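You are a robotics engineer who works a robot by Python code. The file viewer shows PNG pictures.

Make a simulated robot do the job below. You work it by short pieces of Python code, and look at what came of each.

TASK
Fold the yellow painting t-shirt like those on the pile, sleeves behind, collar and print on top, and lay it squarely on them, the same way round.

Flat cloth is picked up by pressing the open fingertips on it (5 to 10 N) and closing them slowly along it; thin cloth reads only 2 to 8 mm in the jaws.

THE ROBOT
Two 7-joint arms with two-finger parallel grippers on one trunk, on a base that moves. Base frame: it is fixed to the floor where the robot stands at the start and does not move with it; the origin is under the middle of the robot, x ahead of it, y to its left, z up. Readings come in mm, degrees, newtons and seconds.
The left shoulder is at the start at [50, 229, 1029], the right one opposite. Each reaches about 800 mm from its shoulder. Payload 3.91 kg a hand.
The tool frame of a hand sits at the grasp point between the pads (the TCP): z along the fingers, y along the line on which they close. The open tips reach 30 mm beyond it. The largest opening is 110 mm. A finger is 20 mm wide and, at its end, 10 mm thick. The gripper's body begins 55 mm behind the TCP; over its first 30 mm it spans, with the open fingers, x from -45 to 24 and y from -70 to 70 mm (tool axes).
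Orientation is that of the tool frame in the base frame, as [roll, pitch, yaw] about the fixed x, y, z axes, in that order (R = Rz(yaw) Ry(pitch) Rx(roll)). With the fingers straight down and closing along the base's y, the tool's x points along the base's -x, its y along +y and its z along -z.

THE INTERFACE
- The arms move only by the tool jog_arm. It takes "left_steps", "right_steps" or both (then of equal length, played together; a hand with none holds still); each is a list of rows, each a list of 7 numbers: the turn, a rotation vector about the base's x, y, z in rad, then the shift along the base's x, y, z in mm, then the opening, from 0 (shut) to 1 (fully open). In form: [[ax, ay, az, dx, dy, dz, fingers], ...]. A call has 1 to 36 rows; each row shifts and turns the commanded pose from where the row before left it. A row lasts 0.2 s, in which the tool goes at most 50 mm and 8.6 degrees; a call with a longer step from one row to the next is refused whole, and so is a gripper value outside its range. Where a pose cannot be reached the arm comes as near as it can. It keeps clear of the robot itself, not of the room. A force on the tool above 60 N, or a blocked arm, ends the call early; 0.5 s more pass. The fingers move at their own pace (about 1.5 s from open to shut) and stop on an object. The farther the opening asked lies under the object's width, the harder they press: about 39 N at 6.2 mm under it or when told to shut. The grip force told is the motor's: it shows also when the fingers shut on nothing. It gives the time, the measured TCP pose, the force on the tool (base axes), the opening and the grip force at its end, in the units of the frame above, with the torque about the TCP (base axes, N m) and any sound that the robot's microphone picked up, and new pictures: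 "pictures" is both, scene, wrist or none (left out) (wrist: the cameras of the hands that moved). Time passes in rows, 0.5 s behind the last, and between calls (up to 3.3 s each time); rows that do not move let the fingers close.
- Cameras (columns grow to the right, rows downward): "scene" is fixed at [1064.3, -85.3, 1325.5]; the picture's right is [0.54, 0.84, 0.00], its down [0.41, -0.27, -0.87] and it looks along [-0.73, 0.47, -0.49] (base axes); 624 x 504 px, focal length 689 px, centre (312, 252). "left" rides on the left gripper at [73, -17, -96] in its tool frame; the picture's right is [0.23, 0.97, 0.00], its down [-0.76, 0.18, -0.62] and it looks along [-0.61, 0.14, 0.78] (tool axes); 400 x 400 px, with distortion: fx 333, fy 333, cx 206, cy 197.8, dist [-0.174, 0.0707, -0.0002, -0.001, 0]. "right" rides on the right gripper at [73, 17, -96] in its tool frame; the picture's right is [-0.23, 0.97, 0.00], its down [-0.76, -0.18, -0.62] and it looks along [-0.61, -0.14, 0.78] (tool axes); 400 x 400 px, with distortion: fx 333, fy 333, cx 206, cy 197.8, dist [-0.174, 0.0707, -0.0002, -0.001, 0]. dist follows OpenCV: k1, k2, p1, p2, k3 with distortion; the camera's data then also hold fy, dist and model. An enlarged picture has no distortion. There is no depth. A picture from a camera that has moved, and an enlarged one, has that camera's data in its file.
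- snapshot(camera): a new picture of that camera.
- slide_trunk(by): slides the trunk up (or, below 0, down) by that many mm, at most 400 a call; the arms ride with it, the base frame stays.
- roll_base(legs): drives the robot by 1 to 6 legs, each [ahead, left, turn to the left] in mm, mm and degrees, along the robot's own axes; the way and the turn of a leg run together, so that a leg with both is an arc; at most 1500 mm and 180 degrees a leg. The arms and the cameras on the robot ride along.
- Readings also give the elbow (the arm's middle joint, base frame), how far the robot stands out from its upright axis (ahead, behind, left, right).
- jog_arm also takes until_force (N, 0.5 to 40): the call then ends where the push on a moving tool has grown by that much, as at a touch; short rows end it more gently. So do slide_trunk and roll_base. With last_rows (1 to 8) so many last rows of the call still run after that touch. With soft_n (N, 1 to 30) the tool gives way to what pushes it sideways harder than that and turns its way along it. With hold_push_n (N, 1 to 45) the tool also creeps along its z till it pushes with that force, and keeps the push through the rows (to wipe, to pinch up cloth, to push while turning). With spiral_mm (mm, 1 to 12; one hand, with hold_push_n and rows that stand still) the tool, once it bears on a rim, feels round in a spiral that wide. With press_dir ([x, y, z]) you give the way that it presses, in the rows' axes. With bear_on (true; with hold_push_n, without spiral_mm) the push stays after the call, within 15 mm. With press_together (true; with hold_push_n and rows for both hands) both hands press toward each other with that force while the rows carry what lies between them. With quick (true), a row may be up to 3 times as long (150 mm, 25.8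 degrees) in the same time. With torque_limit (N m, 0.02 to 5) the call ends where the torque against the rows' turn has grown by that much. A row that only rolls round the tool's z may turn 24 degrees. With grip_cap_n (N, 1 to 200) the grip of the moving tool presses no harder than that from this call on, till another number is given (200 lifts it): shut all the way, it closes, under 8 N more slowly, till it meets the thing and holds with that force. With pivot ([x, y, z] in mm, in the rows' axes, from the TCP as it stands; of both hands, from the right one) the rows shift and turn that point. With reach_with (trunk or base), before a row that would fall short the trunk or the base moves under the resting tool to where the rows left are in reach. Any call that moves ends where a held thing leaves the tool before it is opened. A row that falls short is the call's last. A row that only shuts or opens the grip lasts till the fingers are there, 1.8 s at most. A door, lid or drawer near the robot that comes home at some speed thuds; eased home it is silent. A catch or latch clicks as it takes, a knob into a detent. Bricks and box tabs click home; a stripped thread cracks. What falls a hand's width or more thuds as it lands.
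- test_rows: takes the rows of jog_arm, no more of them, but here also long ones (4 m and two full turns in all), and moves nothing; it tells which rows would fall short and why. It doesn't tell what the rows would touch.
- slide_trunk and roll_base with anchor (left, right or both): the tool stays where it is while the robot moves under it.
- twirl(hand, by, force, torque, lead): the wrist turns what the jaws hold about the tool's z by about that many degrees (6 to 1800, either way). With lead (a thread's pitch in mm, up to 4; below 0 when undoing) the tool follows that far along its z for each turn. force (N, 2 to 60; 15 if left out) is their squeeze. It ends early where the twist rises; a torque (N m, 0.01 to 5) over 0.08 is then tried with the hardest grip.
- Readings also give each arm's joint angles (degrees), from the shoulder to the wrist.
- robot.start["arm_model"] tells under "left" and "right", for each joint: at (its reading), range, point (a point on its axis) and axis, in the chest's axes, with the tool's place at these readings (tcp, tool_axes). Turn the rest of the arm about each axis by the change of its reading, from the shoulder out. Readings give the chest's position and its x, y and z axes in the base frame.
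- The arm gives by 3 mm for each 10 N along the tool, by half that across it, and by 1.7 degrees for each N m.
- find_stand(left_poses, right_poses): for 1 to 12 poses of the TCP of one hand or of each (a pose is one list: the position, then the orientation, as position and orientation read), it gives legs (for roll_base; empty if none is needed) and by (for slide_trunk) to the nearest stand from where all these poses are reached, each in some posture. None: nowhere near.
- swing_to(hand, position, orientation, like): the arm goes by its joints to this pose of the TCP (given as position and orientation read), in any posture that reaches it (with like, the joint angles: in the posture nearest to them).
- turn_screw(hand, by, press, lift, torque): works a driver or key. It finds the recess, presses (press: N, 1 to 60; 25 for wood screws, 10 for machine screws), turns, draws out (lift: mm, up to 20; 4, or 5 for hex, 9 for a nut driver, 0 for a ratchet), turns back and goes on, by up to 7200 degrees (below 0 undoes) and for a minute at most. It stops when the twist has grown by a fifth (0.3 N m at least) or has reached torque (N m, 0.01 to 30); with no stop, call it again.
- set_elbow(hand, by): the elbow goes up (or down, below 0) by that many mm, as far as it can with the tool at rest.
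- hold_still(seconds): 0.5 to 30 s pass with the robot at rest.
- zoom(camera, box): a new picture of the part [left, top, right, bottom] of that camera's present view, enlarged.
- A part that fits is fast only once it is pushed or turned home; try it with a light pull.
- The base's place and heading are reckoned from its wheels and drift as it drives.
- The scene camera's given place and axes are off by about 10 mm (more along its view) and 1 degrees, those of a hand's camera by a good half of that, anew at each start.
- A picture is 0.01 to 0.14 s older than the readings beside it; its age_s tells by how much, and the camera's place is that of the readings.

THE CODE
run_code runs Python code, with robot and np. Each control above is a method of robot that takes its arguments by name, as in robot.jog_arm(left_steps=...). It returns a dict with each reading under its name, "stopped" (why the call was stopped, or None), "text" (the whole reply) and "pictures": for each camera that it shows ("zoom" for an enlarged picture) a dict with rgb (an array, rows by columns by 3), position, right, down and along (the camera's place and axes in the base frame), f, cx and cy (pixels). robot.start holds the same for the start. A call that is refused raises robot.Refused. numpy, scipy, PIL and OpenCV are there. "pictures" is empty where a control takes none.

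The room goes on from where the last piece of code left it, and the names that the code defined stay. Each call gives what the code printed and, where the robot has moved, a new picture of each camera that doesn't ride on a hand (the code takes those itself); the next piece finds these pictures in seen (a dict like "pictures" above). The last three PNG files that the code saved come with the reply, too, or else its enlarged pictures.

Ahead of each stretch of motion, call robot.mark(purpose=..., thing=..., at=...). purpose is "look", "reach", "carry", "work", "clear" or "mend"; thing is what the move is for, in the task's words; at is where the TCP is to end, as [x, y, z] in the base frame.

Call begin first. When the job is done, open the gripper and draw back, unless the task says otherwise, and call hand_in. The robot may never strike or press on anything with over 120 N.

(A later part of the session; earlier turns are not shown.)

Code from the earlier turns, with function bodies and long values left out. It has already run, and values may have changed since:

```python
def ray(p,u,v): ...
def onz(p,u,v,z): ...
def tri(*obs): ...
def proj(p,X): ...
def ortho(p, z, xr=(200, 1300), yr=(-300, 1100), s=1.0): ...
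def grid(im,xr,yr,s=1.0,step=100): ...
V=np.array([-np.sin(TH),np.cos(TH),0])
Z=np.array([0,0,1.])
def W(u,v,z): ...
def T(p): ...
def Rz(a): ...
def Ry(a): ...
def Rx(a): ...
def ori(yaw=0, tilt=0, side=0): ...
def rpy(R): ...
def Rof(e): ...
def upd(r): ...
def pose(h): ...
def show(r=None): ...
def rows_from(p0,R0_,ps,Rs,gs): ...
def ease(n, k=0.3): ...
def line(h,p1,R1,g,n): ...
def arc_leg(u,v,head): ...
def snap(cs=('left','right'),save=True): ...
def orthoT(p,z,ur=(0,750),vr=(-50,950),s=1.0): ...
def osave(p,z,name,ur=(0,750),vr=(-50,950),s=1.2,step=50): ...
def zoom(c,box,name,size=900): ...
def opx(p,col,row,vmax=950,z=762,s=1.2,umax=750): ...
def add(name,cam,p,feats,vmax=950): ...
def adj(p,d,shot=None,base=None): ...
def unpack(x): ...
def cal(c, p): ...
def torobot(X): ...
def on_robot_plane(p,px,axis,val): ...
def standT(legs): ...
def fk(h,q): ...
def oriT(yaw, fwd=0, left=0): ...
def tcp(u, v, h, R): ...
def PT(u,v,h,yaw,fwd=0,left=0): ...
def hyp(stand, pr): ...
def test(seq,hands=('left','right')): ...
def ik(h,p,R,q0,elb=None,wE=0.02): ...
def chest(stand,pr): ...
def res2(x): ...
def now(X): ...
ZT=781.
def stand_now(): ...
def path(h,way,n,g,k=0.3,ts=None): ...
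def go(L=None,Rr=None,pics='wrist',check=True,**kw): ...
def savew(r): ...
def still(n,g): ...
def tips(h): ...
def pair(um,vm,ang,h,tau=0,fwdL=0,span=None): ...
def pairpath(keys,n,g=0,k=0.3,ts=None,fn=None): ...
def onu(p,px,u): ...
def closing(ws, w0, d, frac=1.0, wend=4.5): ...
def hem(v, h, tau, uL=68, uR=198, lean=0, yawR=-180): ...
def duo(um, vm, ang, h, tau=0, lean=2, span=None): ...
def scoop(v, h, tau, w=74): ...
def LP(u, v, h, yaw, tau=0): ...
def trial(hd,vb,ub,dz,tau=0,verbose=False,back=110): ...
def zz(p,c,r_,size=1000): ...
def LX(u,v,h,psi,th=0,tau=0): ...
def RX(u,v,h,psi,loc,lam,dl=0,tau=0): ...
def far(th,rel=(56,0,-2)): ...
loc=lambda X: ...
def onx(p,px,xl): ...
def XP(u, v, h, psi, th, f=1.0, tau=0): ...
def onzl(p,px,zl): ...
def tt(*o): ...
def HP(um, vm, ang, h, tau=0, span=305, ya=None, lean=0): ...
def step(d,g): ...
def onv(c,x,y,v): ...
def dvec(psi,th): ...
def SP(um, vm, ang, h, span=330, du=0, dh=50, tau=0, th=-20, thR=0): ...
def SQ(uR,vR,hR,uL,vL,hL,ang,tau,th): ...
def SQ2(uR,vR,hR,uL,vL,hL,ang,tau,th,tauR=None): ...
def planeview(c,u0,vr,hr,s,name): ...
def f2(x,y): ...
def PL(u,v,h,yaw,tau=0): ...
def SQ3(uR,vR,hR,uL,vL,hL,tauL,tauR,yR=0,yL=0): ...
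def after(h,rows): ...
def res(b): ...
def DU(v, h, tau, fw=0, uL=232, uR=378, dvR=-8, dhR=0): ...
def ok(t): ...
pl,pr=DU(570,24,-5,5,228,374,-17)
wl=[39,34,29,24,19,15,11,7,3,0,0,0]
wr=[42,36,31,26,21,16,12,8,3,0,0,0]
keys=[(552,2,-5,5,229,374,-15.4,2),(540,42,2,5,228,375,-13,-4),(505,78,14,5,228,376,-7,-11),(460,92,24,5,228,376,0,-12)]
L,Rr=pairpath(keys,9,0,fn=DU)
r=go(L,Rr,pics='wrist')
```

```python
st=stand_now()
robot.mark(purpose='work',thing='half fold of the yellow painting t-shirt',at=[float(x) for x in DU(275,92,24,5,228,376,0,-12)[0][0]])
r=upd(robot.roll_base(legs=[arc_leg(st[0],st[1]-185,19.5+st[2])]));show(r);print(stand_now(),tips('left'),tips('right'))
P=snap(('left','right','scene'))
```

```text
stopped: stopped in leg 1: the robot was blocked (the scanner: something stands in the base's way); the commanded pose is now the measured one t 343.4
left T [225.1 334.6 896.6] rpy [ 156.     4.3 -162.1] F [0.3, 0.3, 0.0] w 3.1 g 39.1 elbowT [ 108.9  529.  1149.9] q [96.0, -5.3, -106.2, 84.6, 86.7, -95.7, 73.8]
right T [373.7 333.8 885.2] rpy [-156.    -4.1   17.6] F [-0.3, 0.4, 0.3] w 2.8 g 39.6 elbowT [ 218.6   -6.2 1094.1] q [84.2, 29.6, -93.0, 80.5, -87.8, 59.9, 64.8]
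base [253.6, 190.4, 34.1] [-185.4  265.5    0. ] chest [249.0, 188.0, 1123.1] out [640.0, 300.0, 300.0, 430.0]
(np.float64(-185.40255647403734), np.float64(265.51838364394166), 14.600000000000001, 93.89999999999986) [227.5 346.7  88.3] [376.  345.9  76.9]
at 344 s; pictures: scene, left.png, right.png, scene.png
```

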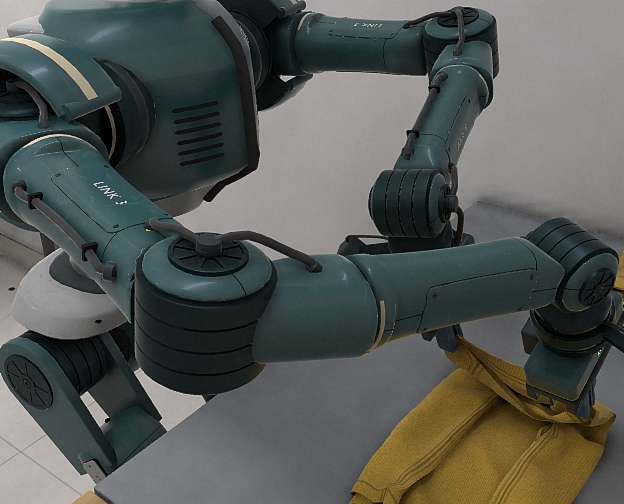

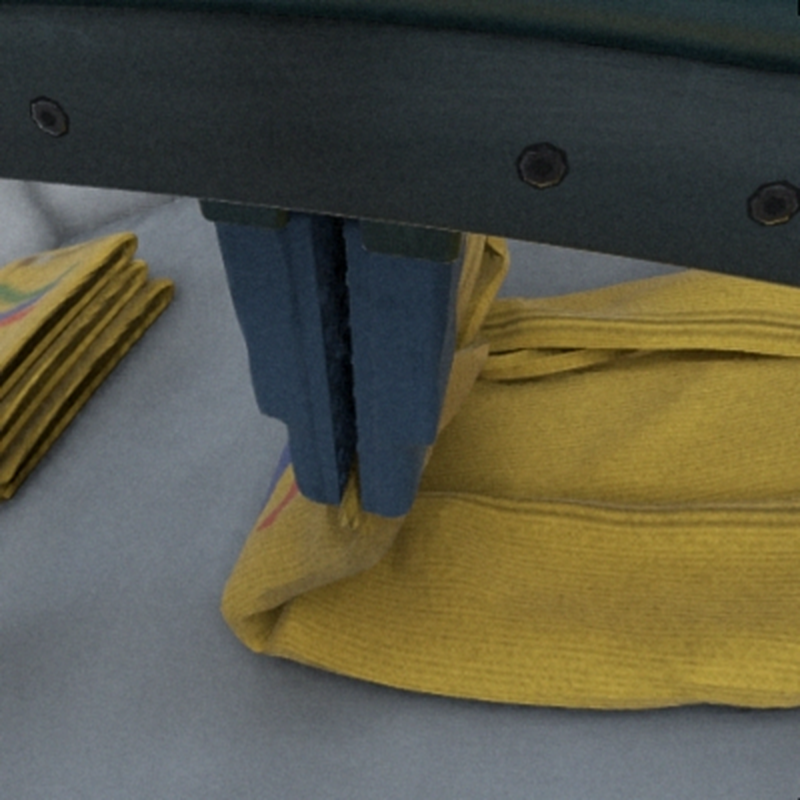

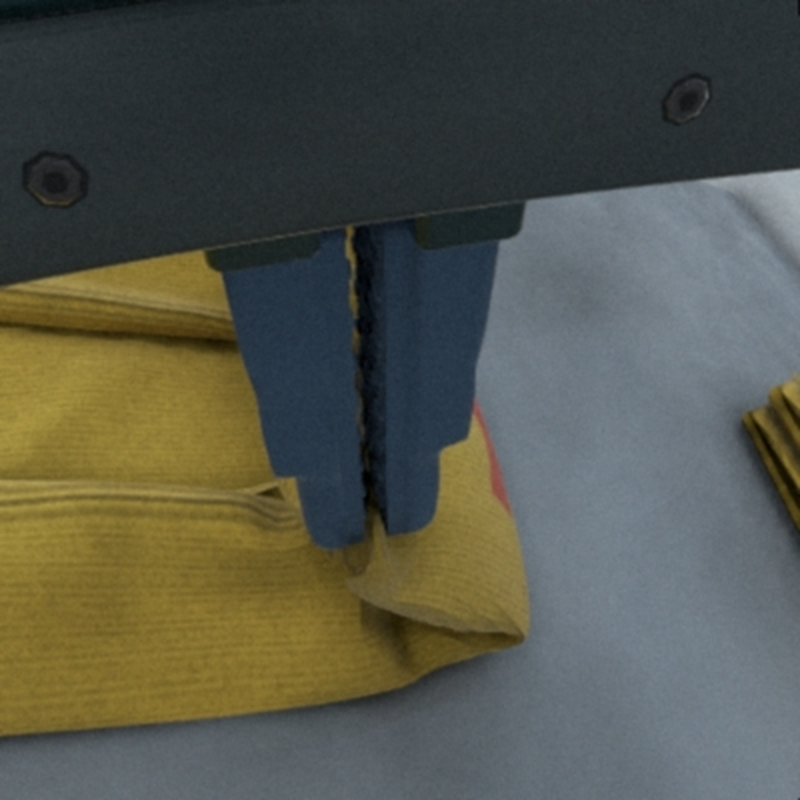

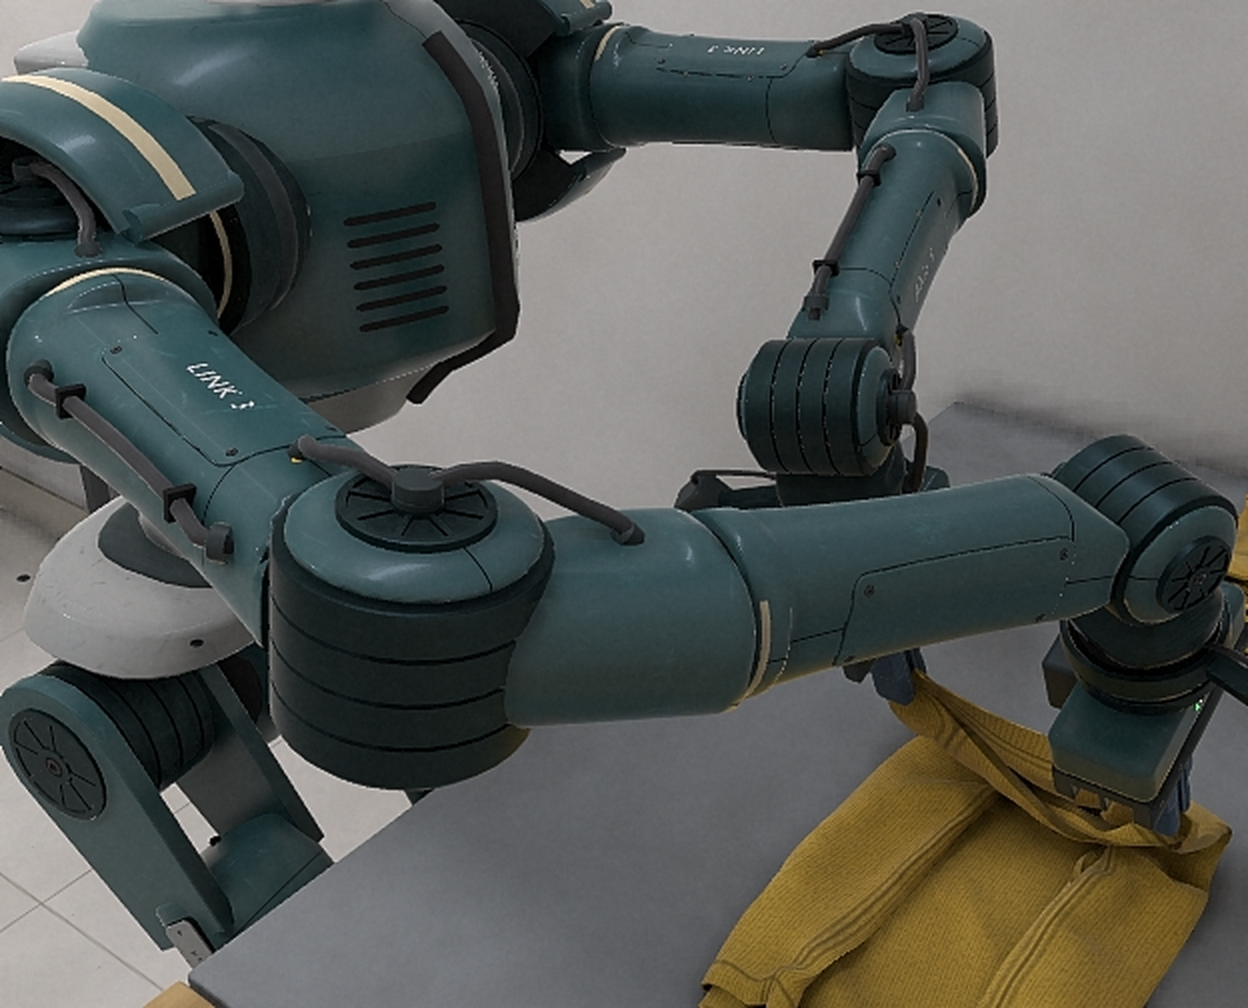

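```python
cur=(pose('left'),pose('right'))
for s in ((-190,292,0,0),(-190,292,-6,0),(-170,295,-6,0),(-185,266,14.6,0)):
  for tau,fw in ((22,10),(22,20),(12,10)):
    t=test([(s,*cur),(s,*DU(260,88,24,fw,228,376,8,-6)),(s,*DU(165,25,tau,fw,228,376,15,0)),(s,*DU(130,25,8,fw,228,376,15,0))]);print(s,tau,fw,t[:160])
```

```text
(-190, 292, 0, 0) 22 10 left hand would fall short: row 3 (row 3: joint 2 at its end (1 is at the shoulder); short by 6.0 mm and 0.0 degrees; another posture of the arm reaches the las
(-190, 292, 0, 0) 22 20 every row is in reach
(-190, 292, 0, 0) 12 10 every row is in reach
(-190, 292, -6, 0) 22 10 every row is in reach
(-190, 292, -6, 0) 22 20 every row is in reach
(-190, 292, -6, 0) 12 10 every row is in reach
(-170, 295, -6, 0) 22 10 every row is in reach
(-170, 295, -6, 0) 22 20 every row is in reach
(-170, 295, -6, 0) 12 10 every row is in reach
(-185, 266, 14.6, 0) 22 10 left hand would fall short: row 3, 4 (row 3: joint 2 at its end (1 is at the shoulder); short by 77.0 mm and 2.0 degrees; no clear posture reaches the last pose
(-185, 266, 14.6, 0) 22 20 left hand would fall short: row 3, 4 (row 3: joint 2 at its end (1 is at the shoulder); short by 58.0 mm and 1.0 degrees; no clear posture reaches the last pose
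(-185, 266, 14.6, 0) 12 10 left hand would fall short: row 3, 4 (row 3: joint 2 at its end (1 is at the shoulder); short by 49.0 mm and 5.0 degrees; no clear posture reaches the last pose
at 349 s; pictures: scene
```

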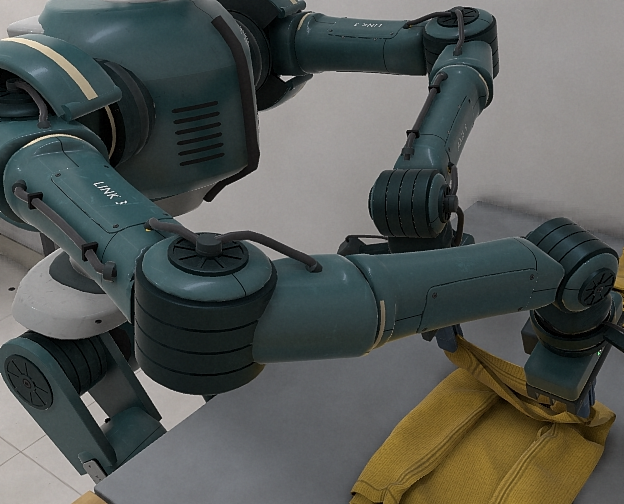

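```python
robot.mark(purpose='work',thing='half fold of the yellow painting t-shirt',at=[float(x) for x in pose('left')[0]])
r=upd(robot.roll_base(legs=[arc_leg(-192,296,19.5-6)],anchor='both'));show(r);print(stand_now(),tips('left'),tips('right'))
P=snap(('left','right','scene'))
```

```text
stopped: None t 352.0
left T [226.3 330.  896.6] rpy [ 156.2    4.3 -163. ] F [0.4, -0.2, -0.2] w 3.1 g 39.0 elbowT [ 188.4  541.1 1155. ] q [97.4, 14.8, -107.9, 99.5, 89.5, -96.8, 88.5]
right T [374.4 327.1 885.5] rpy [-155.8   -4.1   16.7] F [0.2, 0.5, 0.6] w 2.8 g 39.2 elbowT [ 133.7   51.3 1081.9] q [82.5, -1.1, -89.4, 50.8, -82.0, 65.7, 43.6]
base [231.1, 217.2, 12.9] [-197.7  298.3    0. ] chest [232.9, 215.2, 1122.4] out [660.0, 300.0, 350.0, 300.0]
(np.float64(-197.66596619614631), np.float64(298.2918299379719), -6.6, 93.20000000000005) [228.9 342.   88.2] [376.9 339.3  77.2]
at 352 s; pictures: scene, left.png, right.png, scene.png
```

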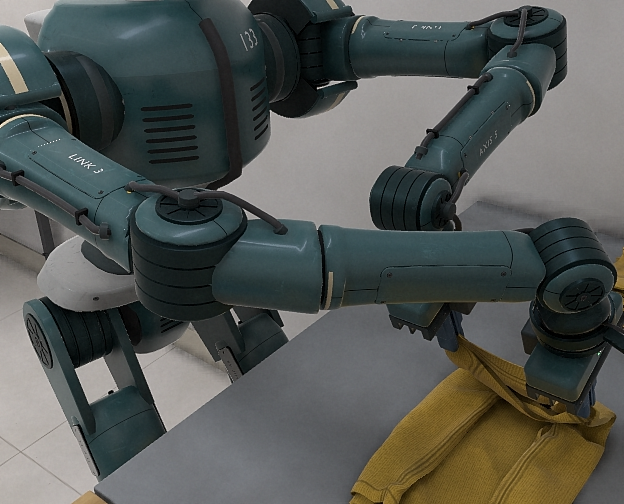

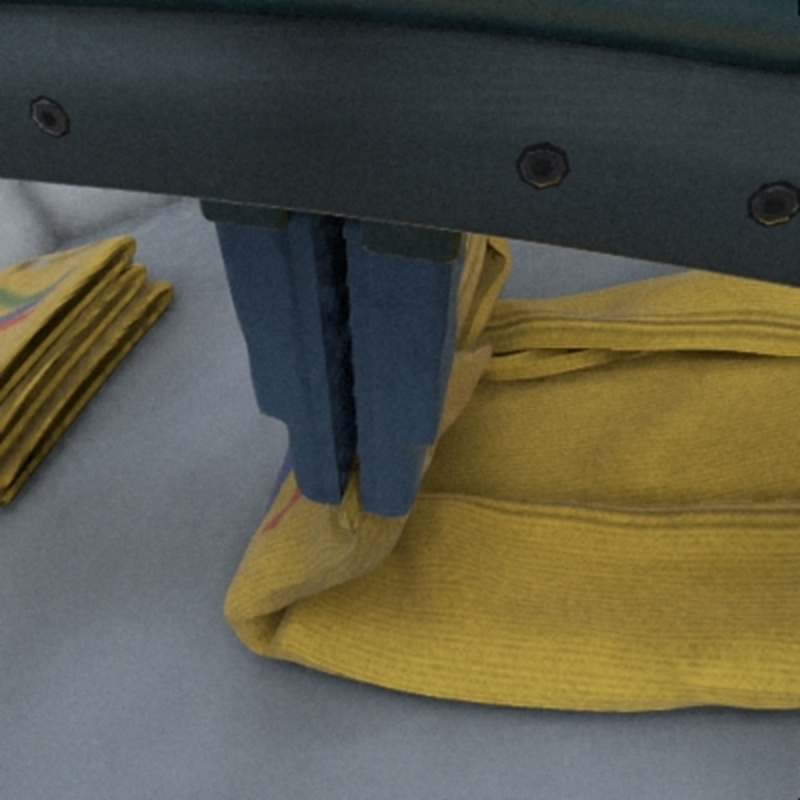

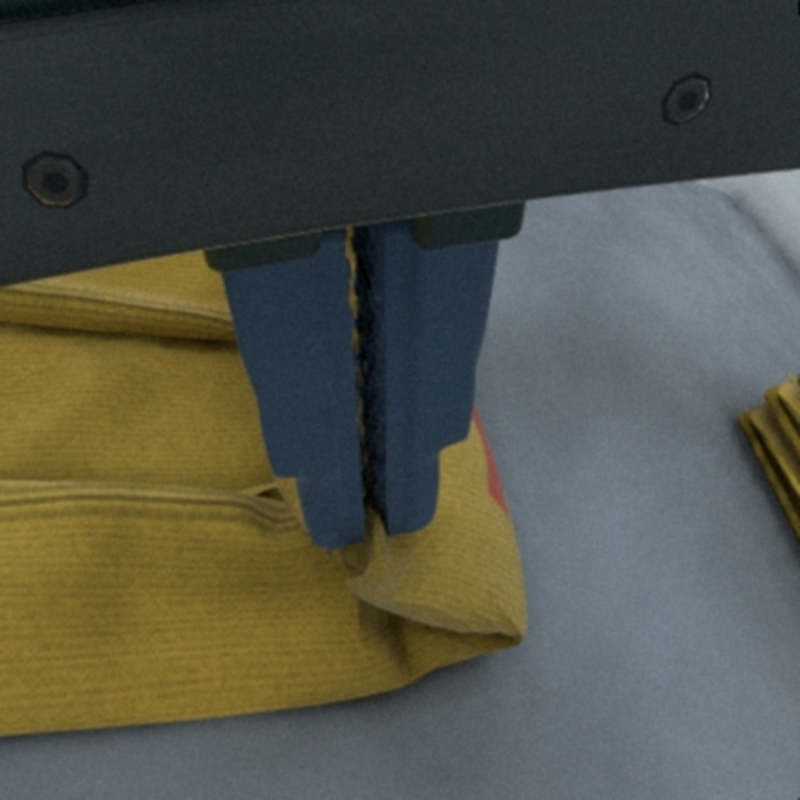

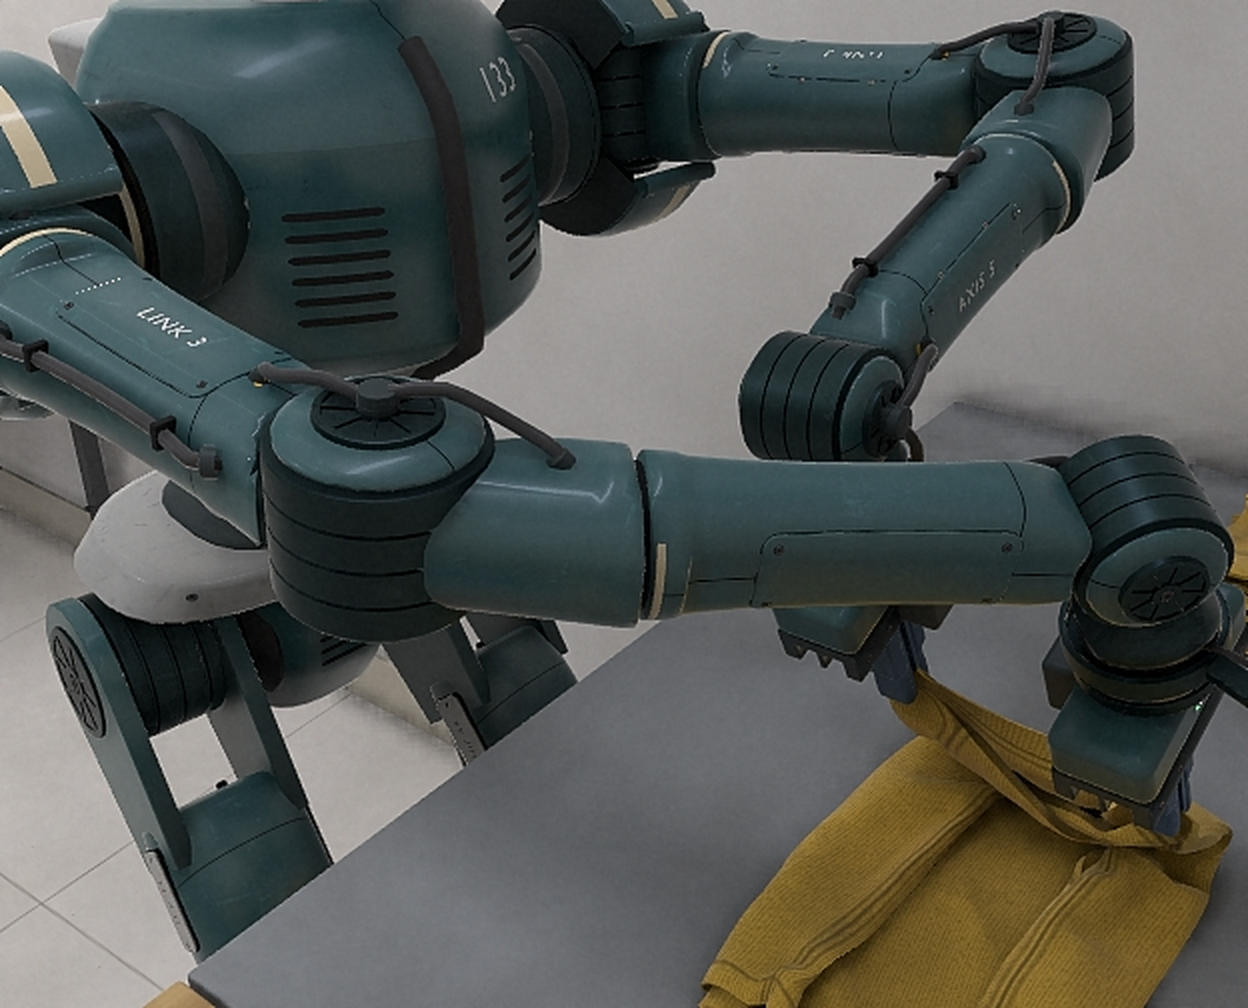

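```python
tl,tr=tips('left'),tips('right')
keys=[(tl[1],tl[2],24,5,tl[0],tr[0],tr[1]-tl[1],tr[2]-tl[2]),(270,84,24,8,227,377,6,-6),(205,58,24,10,225,376,12,-2)]
L,Rr=pairpath(keys,9,0,fn=DU)
robot.mark(purpose='work',thing='half fold of the yellow painting t-shirt',at=[float(x) for x in DU(*keys[-1])[0][0]])
r=go(L,Rr,pics='wrist')
if r is not None: P=snap(('left','right','scene'))
```

```text
left max step [20.4  0.9] start off [-0.   0.2  0.1]
right max step [18.4  0.9] start off [ 0.1 -0.  -0. ]
stopped: None t 354.3
left T [220.2 193.1 866. ] rpy [ 155.6    9.1 -164.6] F [0.7, 0.5, -0.2] w 3.1 g 39.0 elbowT [ 169.5  403.8 1124.2] q [92.4, -11.0, -108.4, 74.1, 87.8, -96.6, 89.2]
right T [370.9 204.6 863.9] rpy [-155.8   -9.    15.4] F [0.3, 0.8, 0.3] w 2.8 g 39.4 elbowT [ 107.   -60.2 1070. ] q [80.8, 20.2, -90.3, 69.8, -85.5, 60.4, 41.7]
base [231.1, 217.1, 12.9] [-197.7  298.2    0. ] chest [232.9, 215.2, 1118.0] out [660.0, 300.0, 300.0, 380.0]
["left joints allow a turn about the tool's z of: [260.0, -80.0]", "right joints allow a turn about the tool's z of: [130.0, -210.0]", 'stops so far: 1']
at 354 s; pictures: scene, left.png, right.png, scene.png
```

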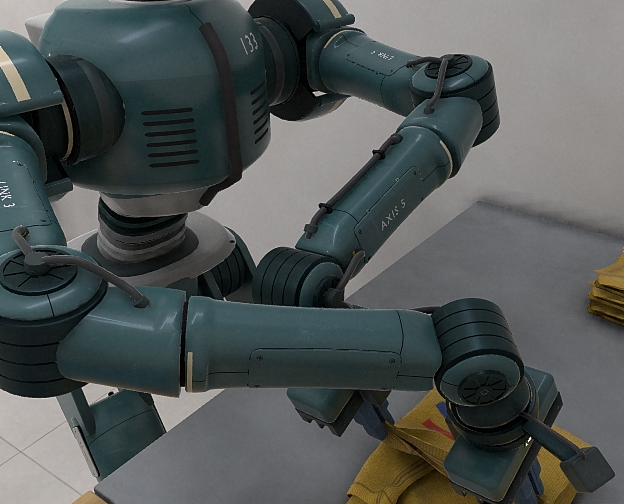

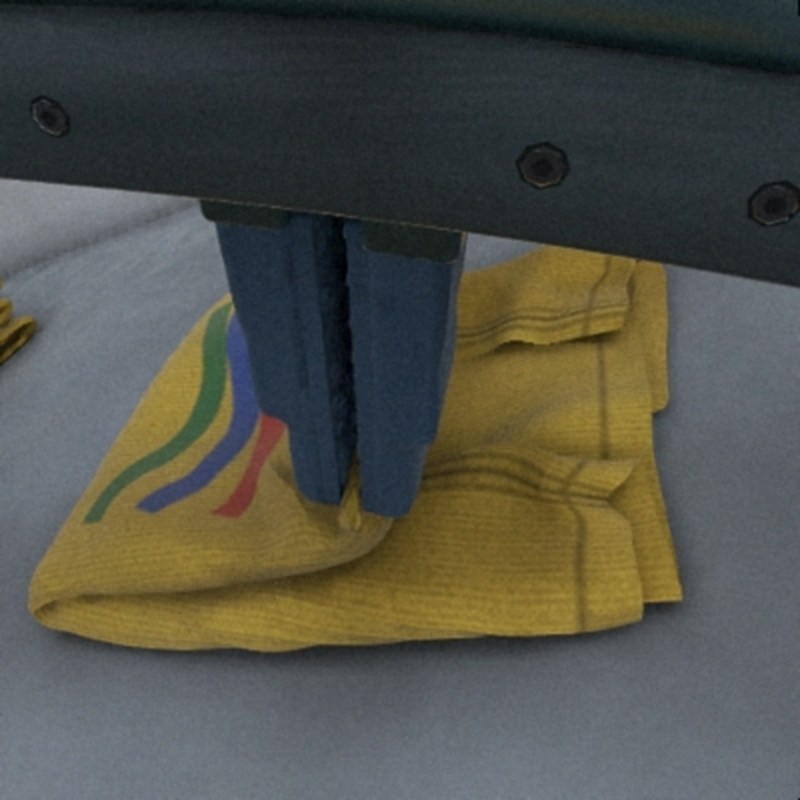

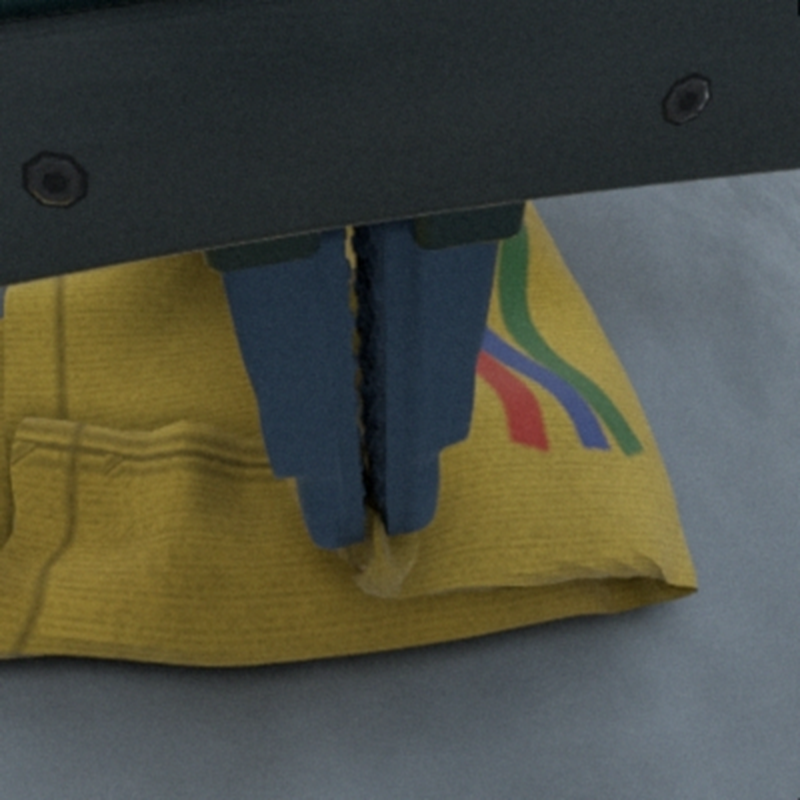

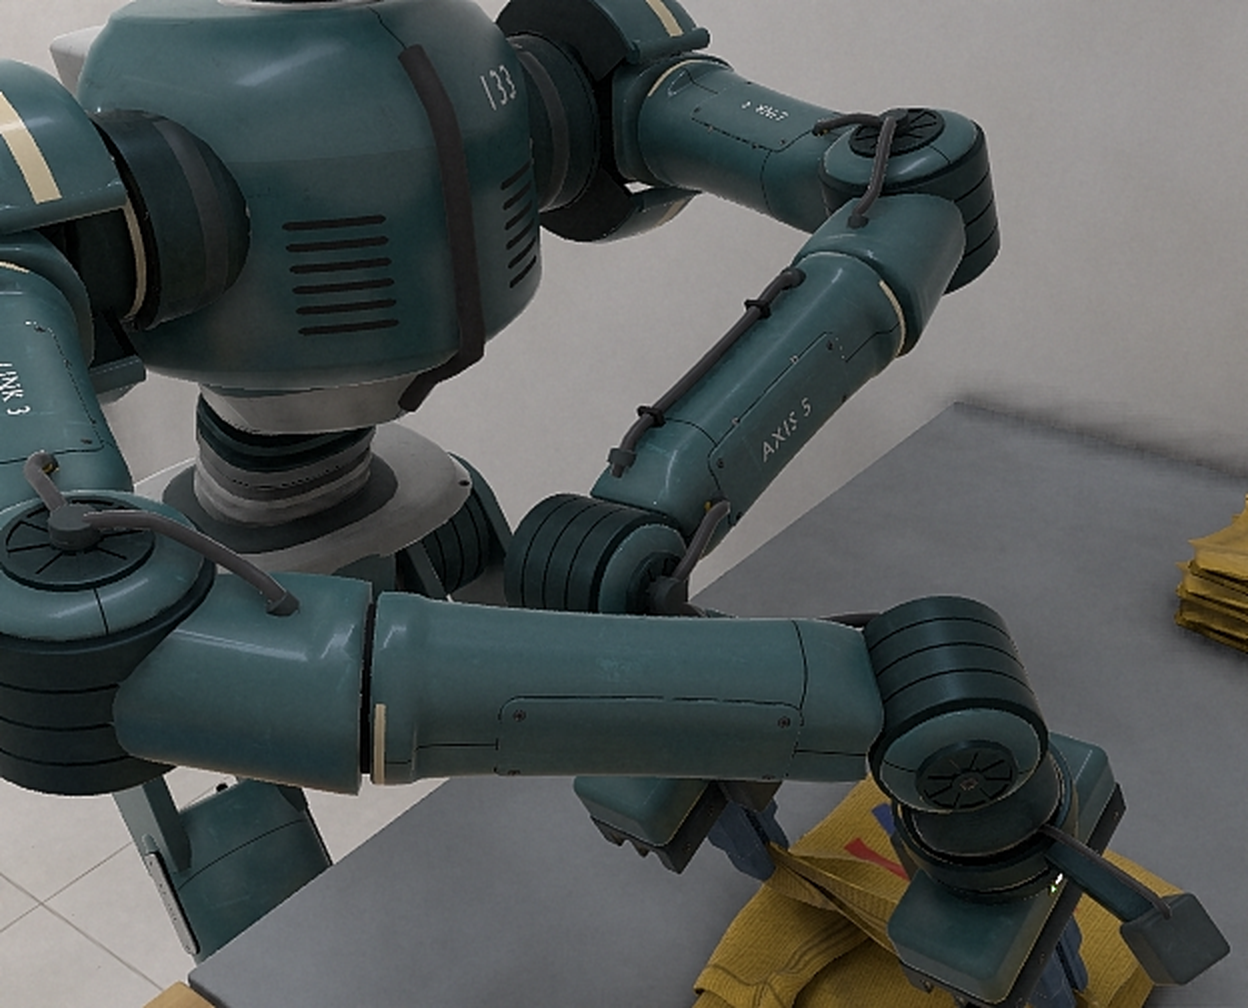

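```python
snap(('left','right','scene'))
print(tips('left'),tips('right'))
```

```text
[225.4 205.1  58. ] [376.  216.6  55.9]
at 354 s; pictures: left.png, right.png, scene.png
```

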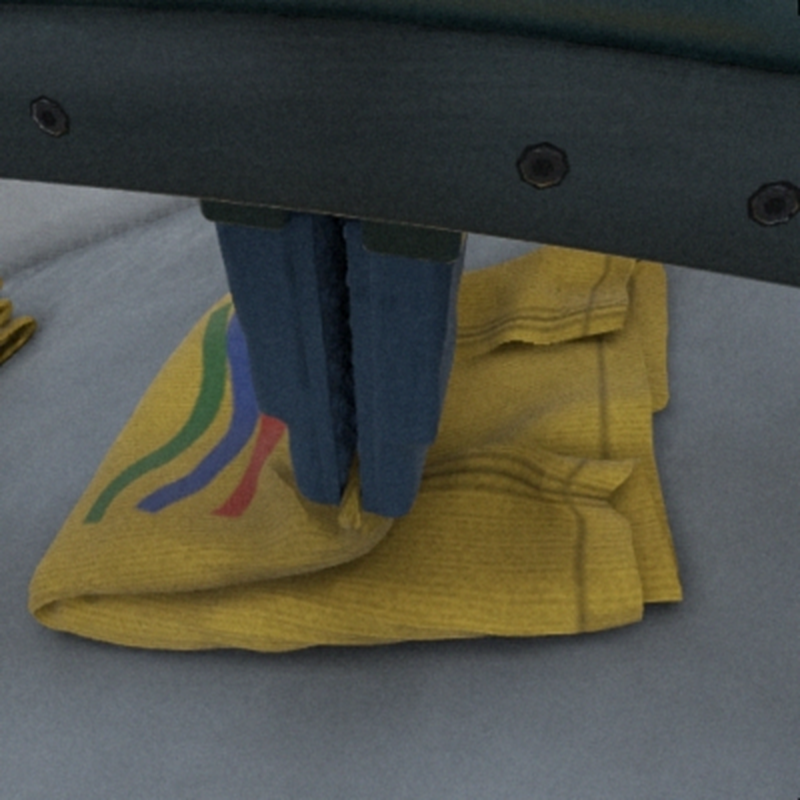

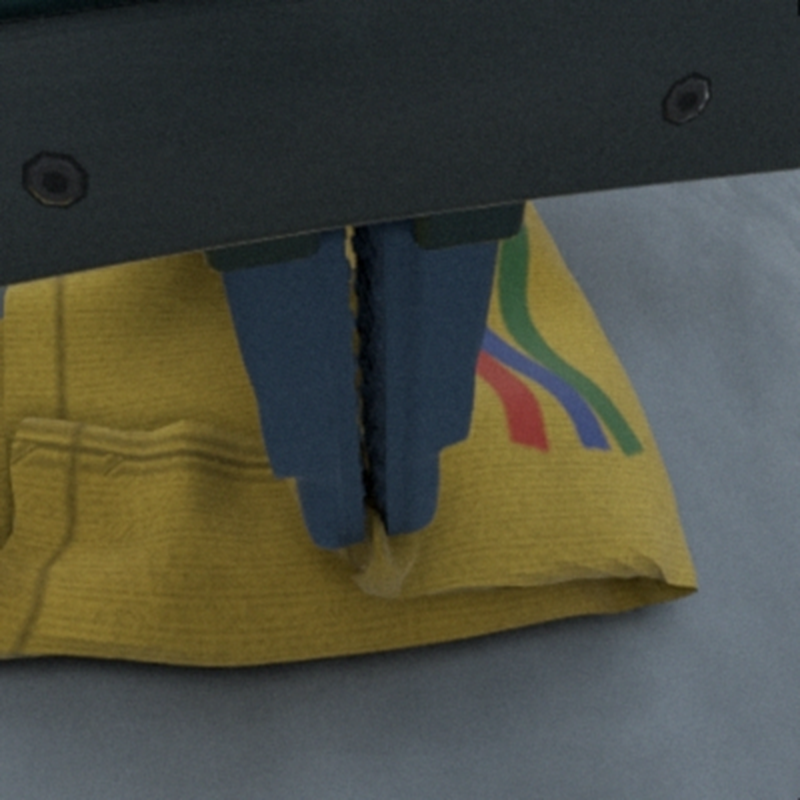

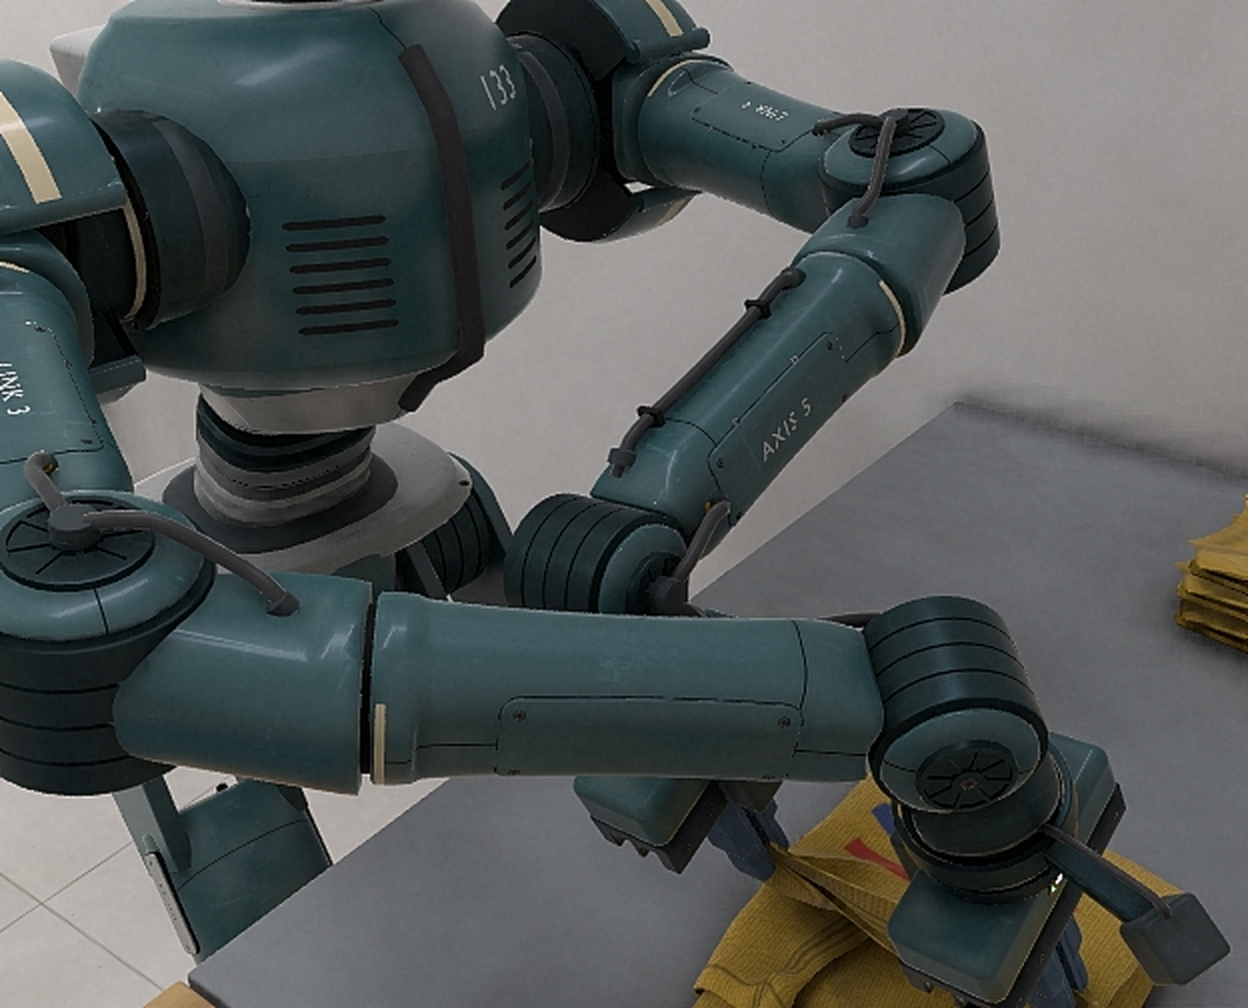

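```python
P=snap(('left','right','scene'),save=False)
osave(cal('left',P['left']),ZT+4,'oL.png',ur=(150,480),vr=(80,460),s=2.4,step=20)
osave(cal('right',P['right']),ZT+4,'oR.png',ur=(150,480),vr=(80,460),s=2.4,step=20)
print(P['left']['position'],T(P['left']['position']))
```

```text
[593.1 183.  933.9] [132.2 145.2 933.9]
at 354 s; pictures: oL.png, oR.png
```

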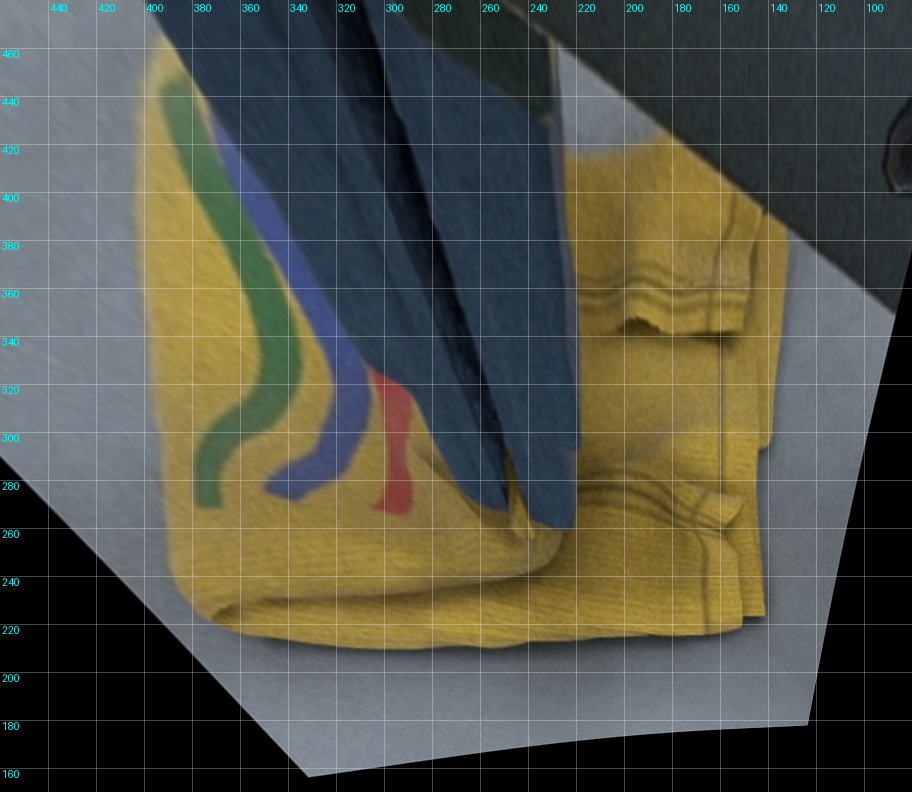

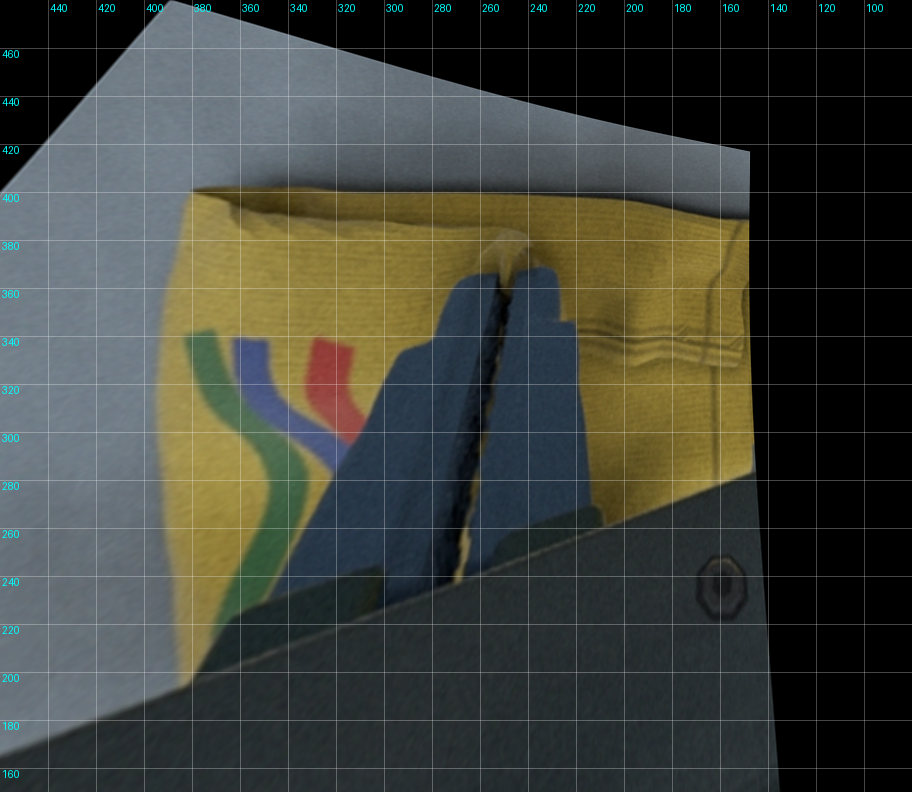

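```python
k0=[205,58,24,10,225,376,12,-2];k1=[182,42,23,10,226,377,13,-1];k2=[166,26,22,10,226,378,13,0]
robot.mark(purpose='work',thing='yellow painting t-shirt',at=[float(x) for x in DU(*k2)[0][0]])
L,R_=pairpath([k0,k1,k2],7,0,fn=DU)
r=go(L,R_,pics=None)
P=snap(('left','right','scene'))
print(tips('left'),tips('right'))
```

```text
left max step [9.  0.4] start off [0.3 0.2 0. ]
right max step [8.7 0.4] start off [ 0.2 -0.3 -0.1]
stopped: None t 356.2
left T [220.5 154.9 834.5] rpy [ 157.7    9.5 -164.4] F [0.7, 0.3, 0.2] w 3.1 g 38.6 elbowT [ 153.3  370.2 1098. ] q [87.3, -18.0, -109.6, 63.0, 85.1, -93.5, 86.7]
right T [372.9 167.8 834.4] rpy [-157.6   -9.6   15.8] F [0.0, 0.6, 0.8] w 2.8 g 38.6 elbowT [  97.7  -74.8 1058. ] q [78.3, 23.2, -91.1, 68.7, -86.4, 59.1, 37.1]
base [231.1, 217.1, 12.9] [-197.7  298.2    0. ] chest [232.8, 215.2, 1118.0] out [660.0, 300.0, 300.0, 400.0]
["left joints allow a turn about the tool's z of: [250.0, -80.0]", "right joints allow a turn about the tool's z of: [130.0, -210.0]", 'stops so far: 1']
[225.8 165.9  26.1] [378.3 179.   26.1]
at 356 s; pictures: scene, left.png, right.png, scene.png
```

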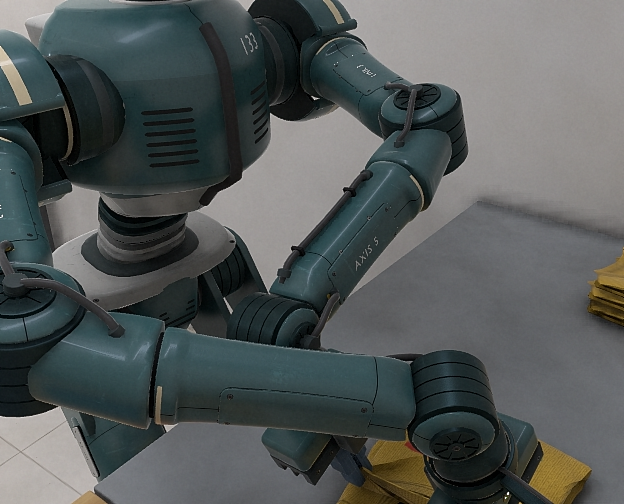

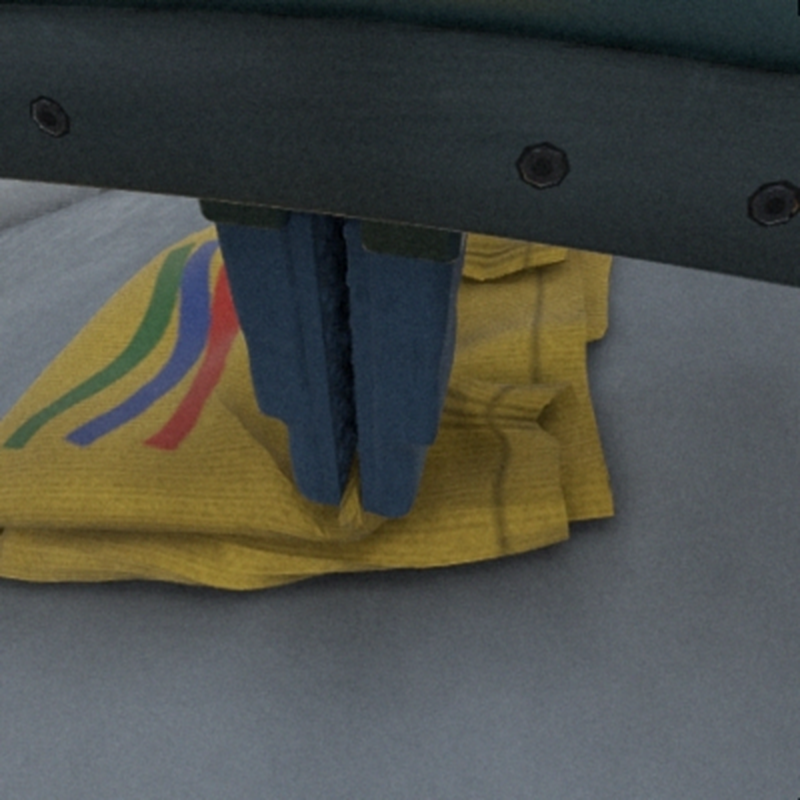

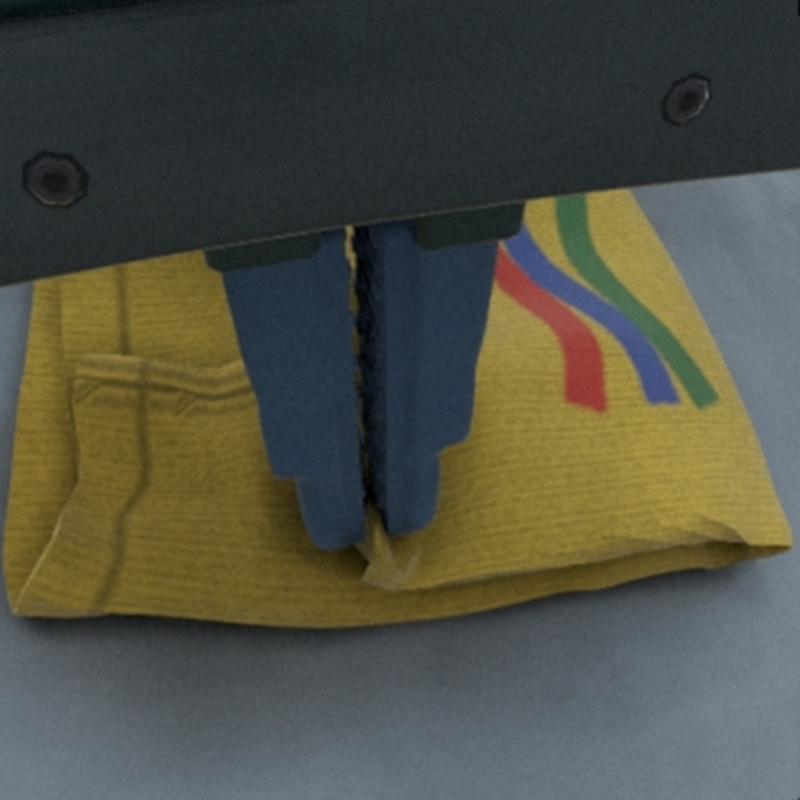

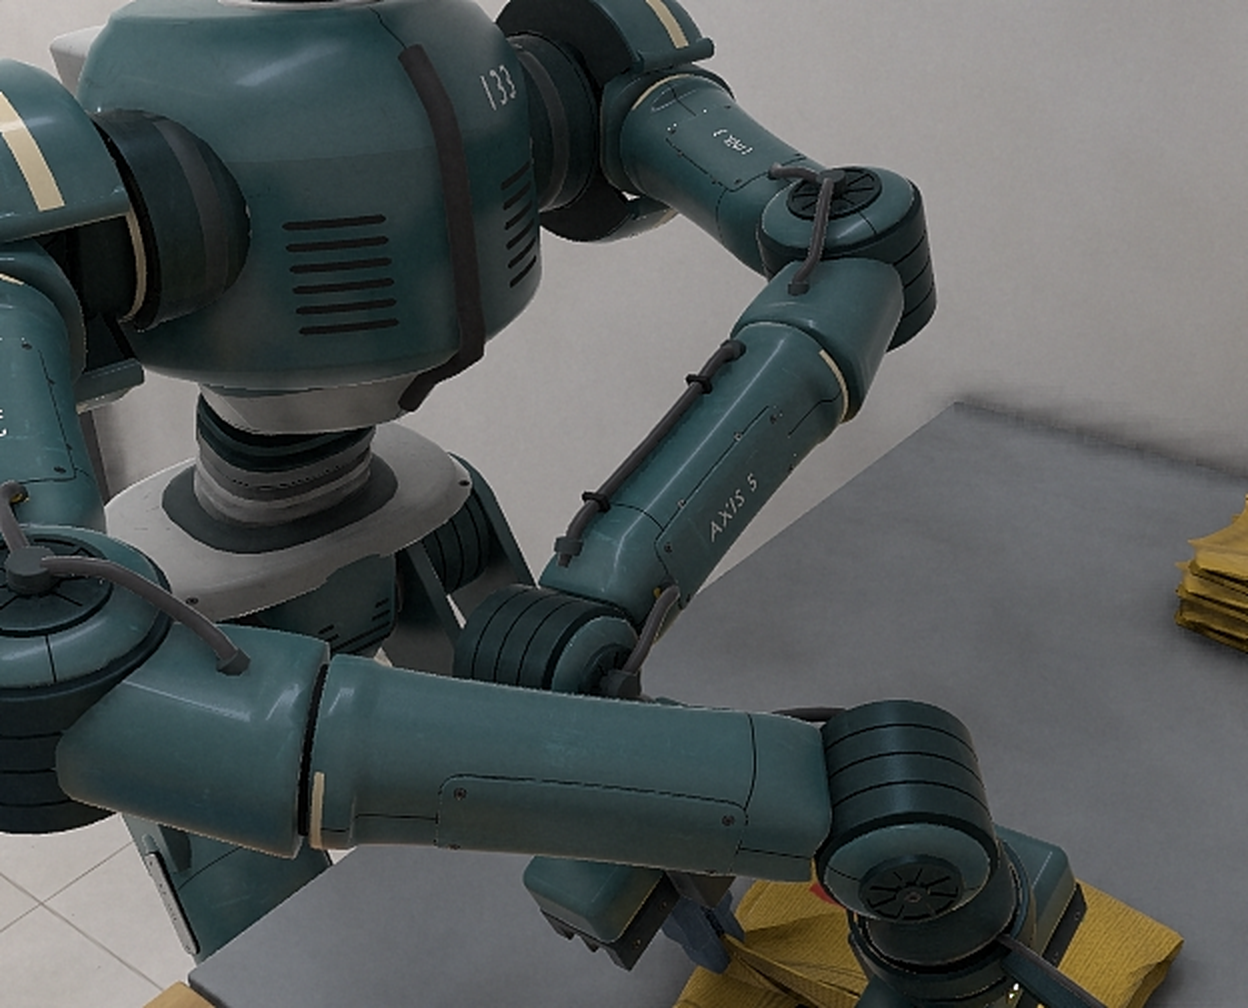

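```python
osave(cal('left',P['left']),ZT+4,'oL.png',ur=(150,480),vr=(60,440),s=2.4,step=20)
osave(cal('right',P['right']),ZT+4,'oR.png',ur=(150,480),vr=(60,440),s=2.4,step=20)
zs=zoom('scene',[300,380,624,504],'zs.png',1200)
```

```text
at 356 s; pictures: oL.png, oR.png, zs.png
```

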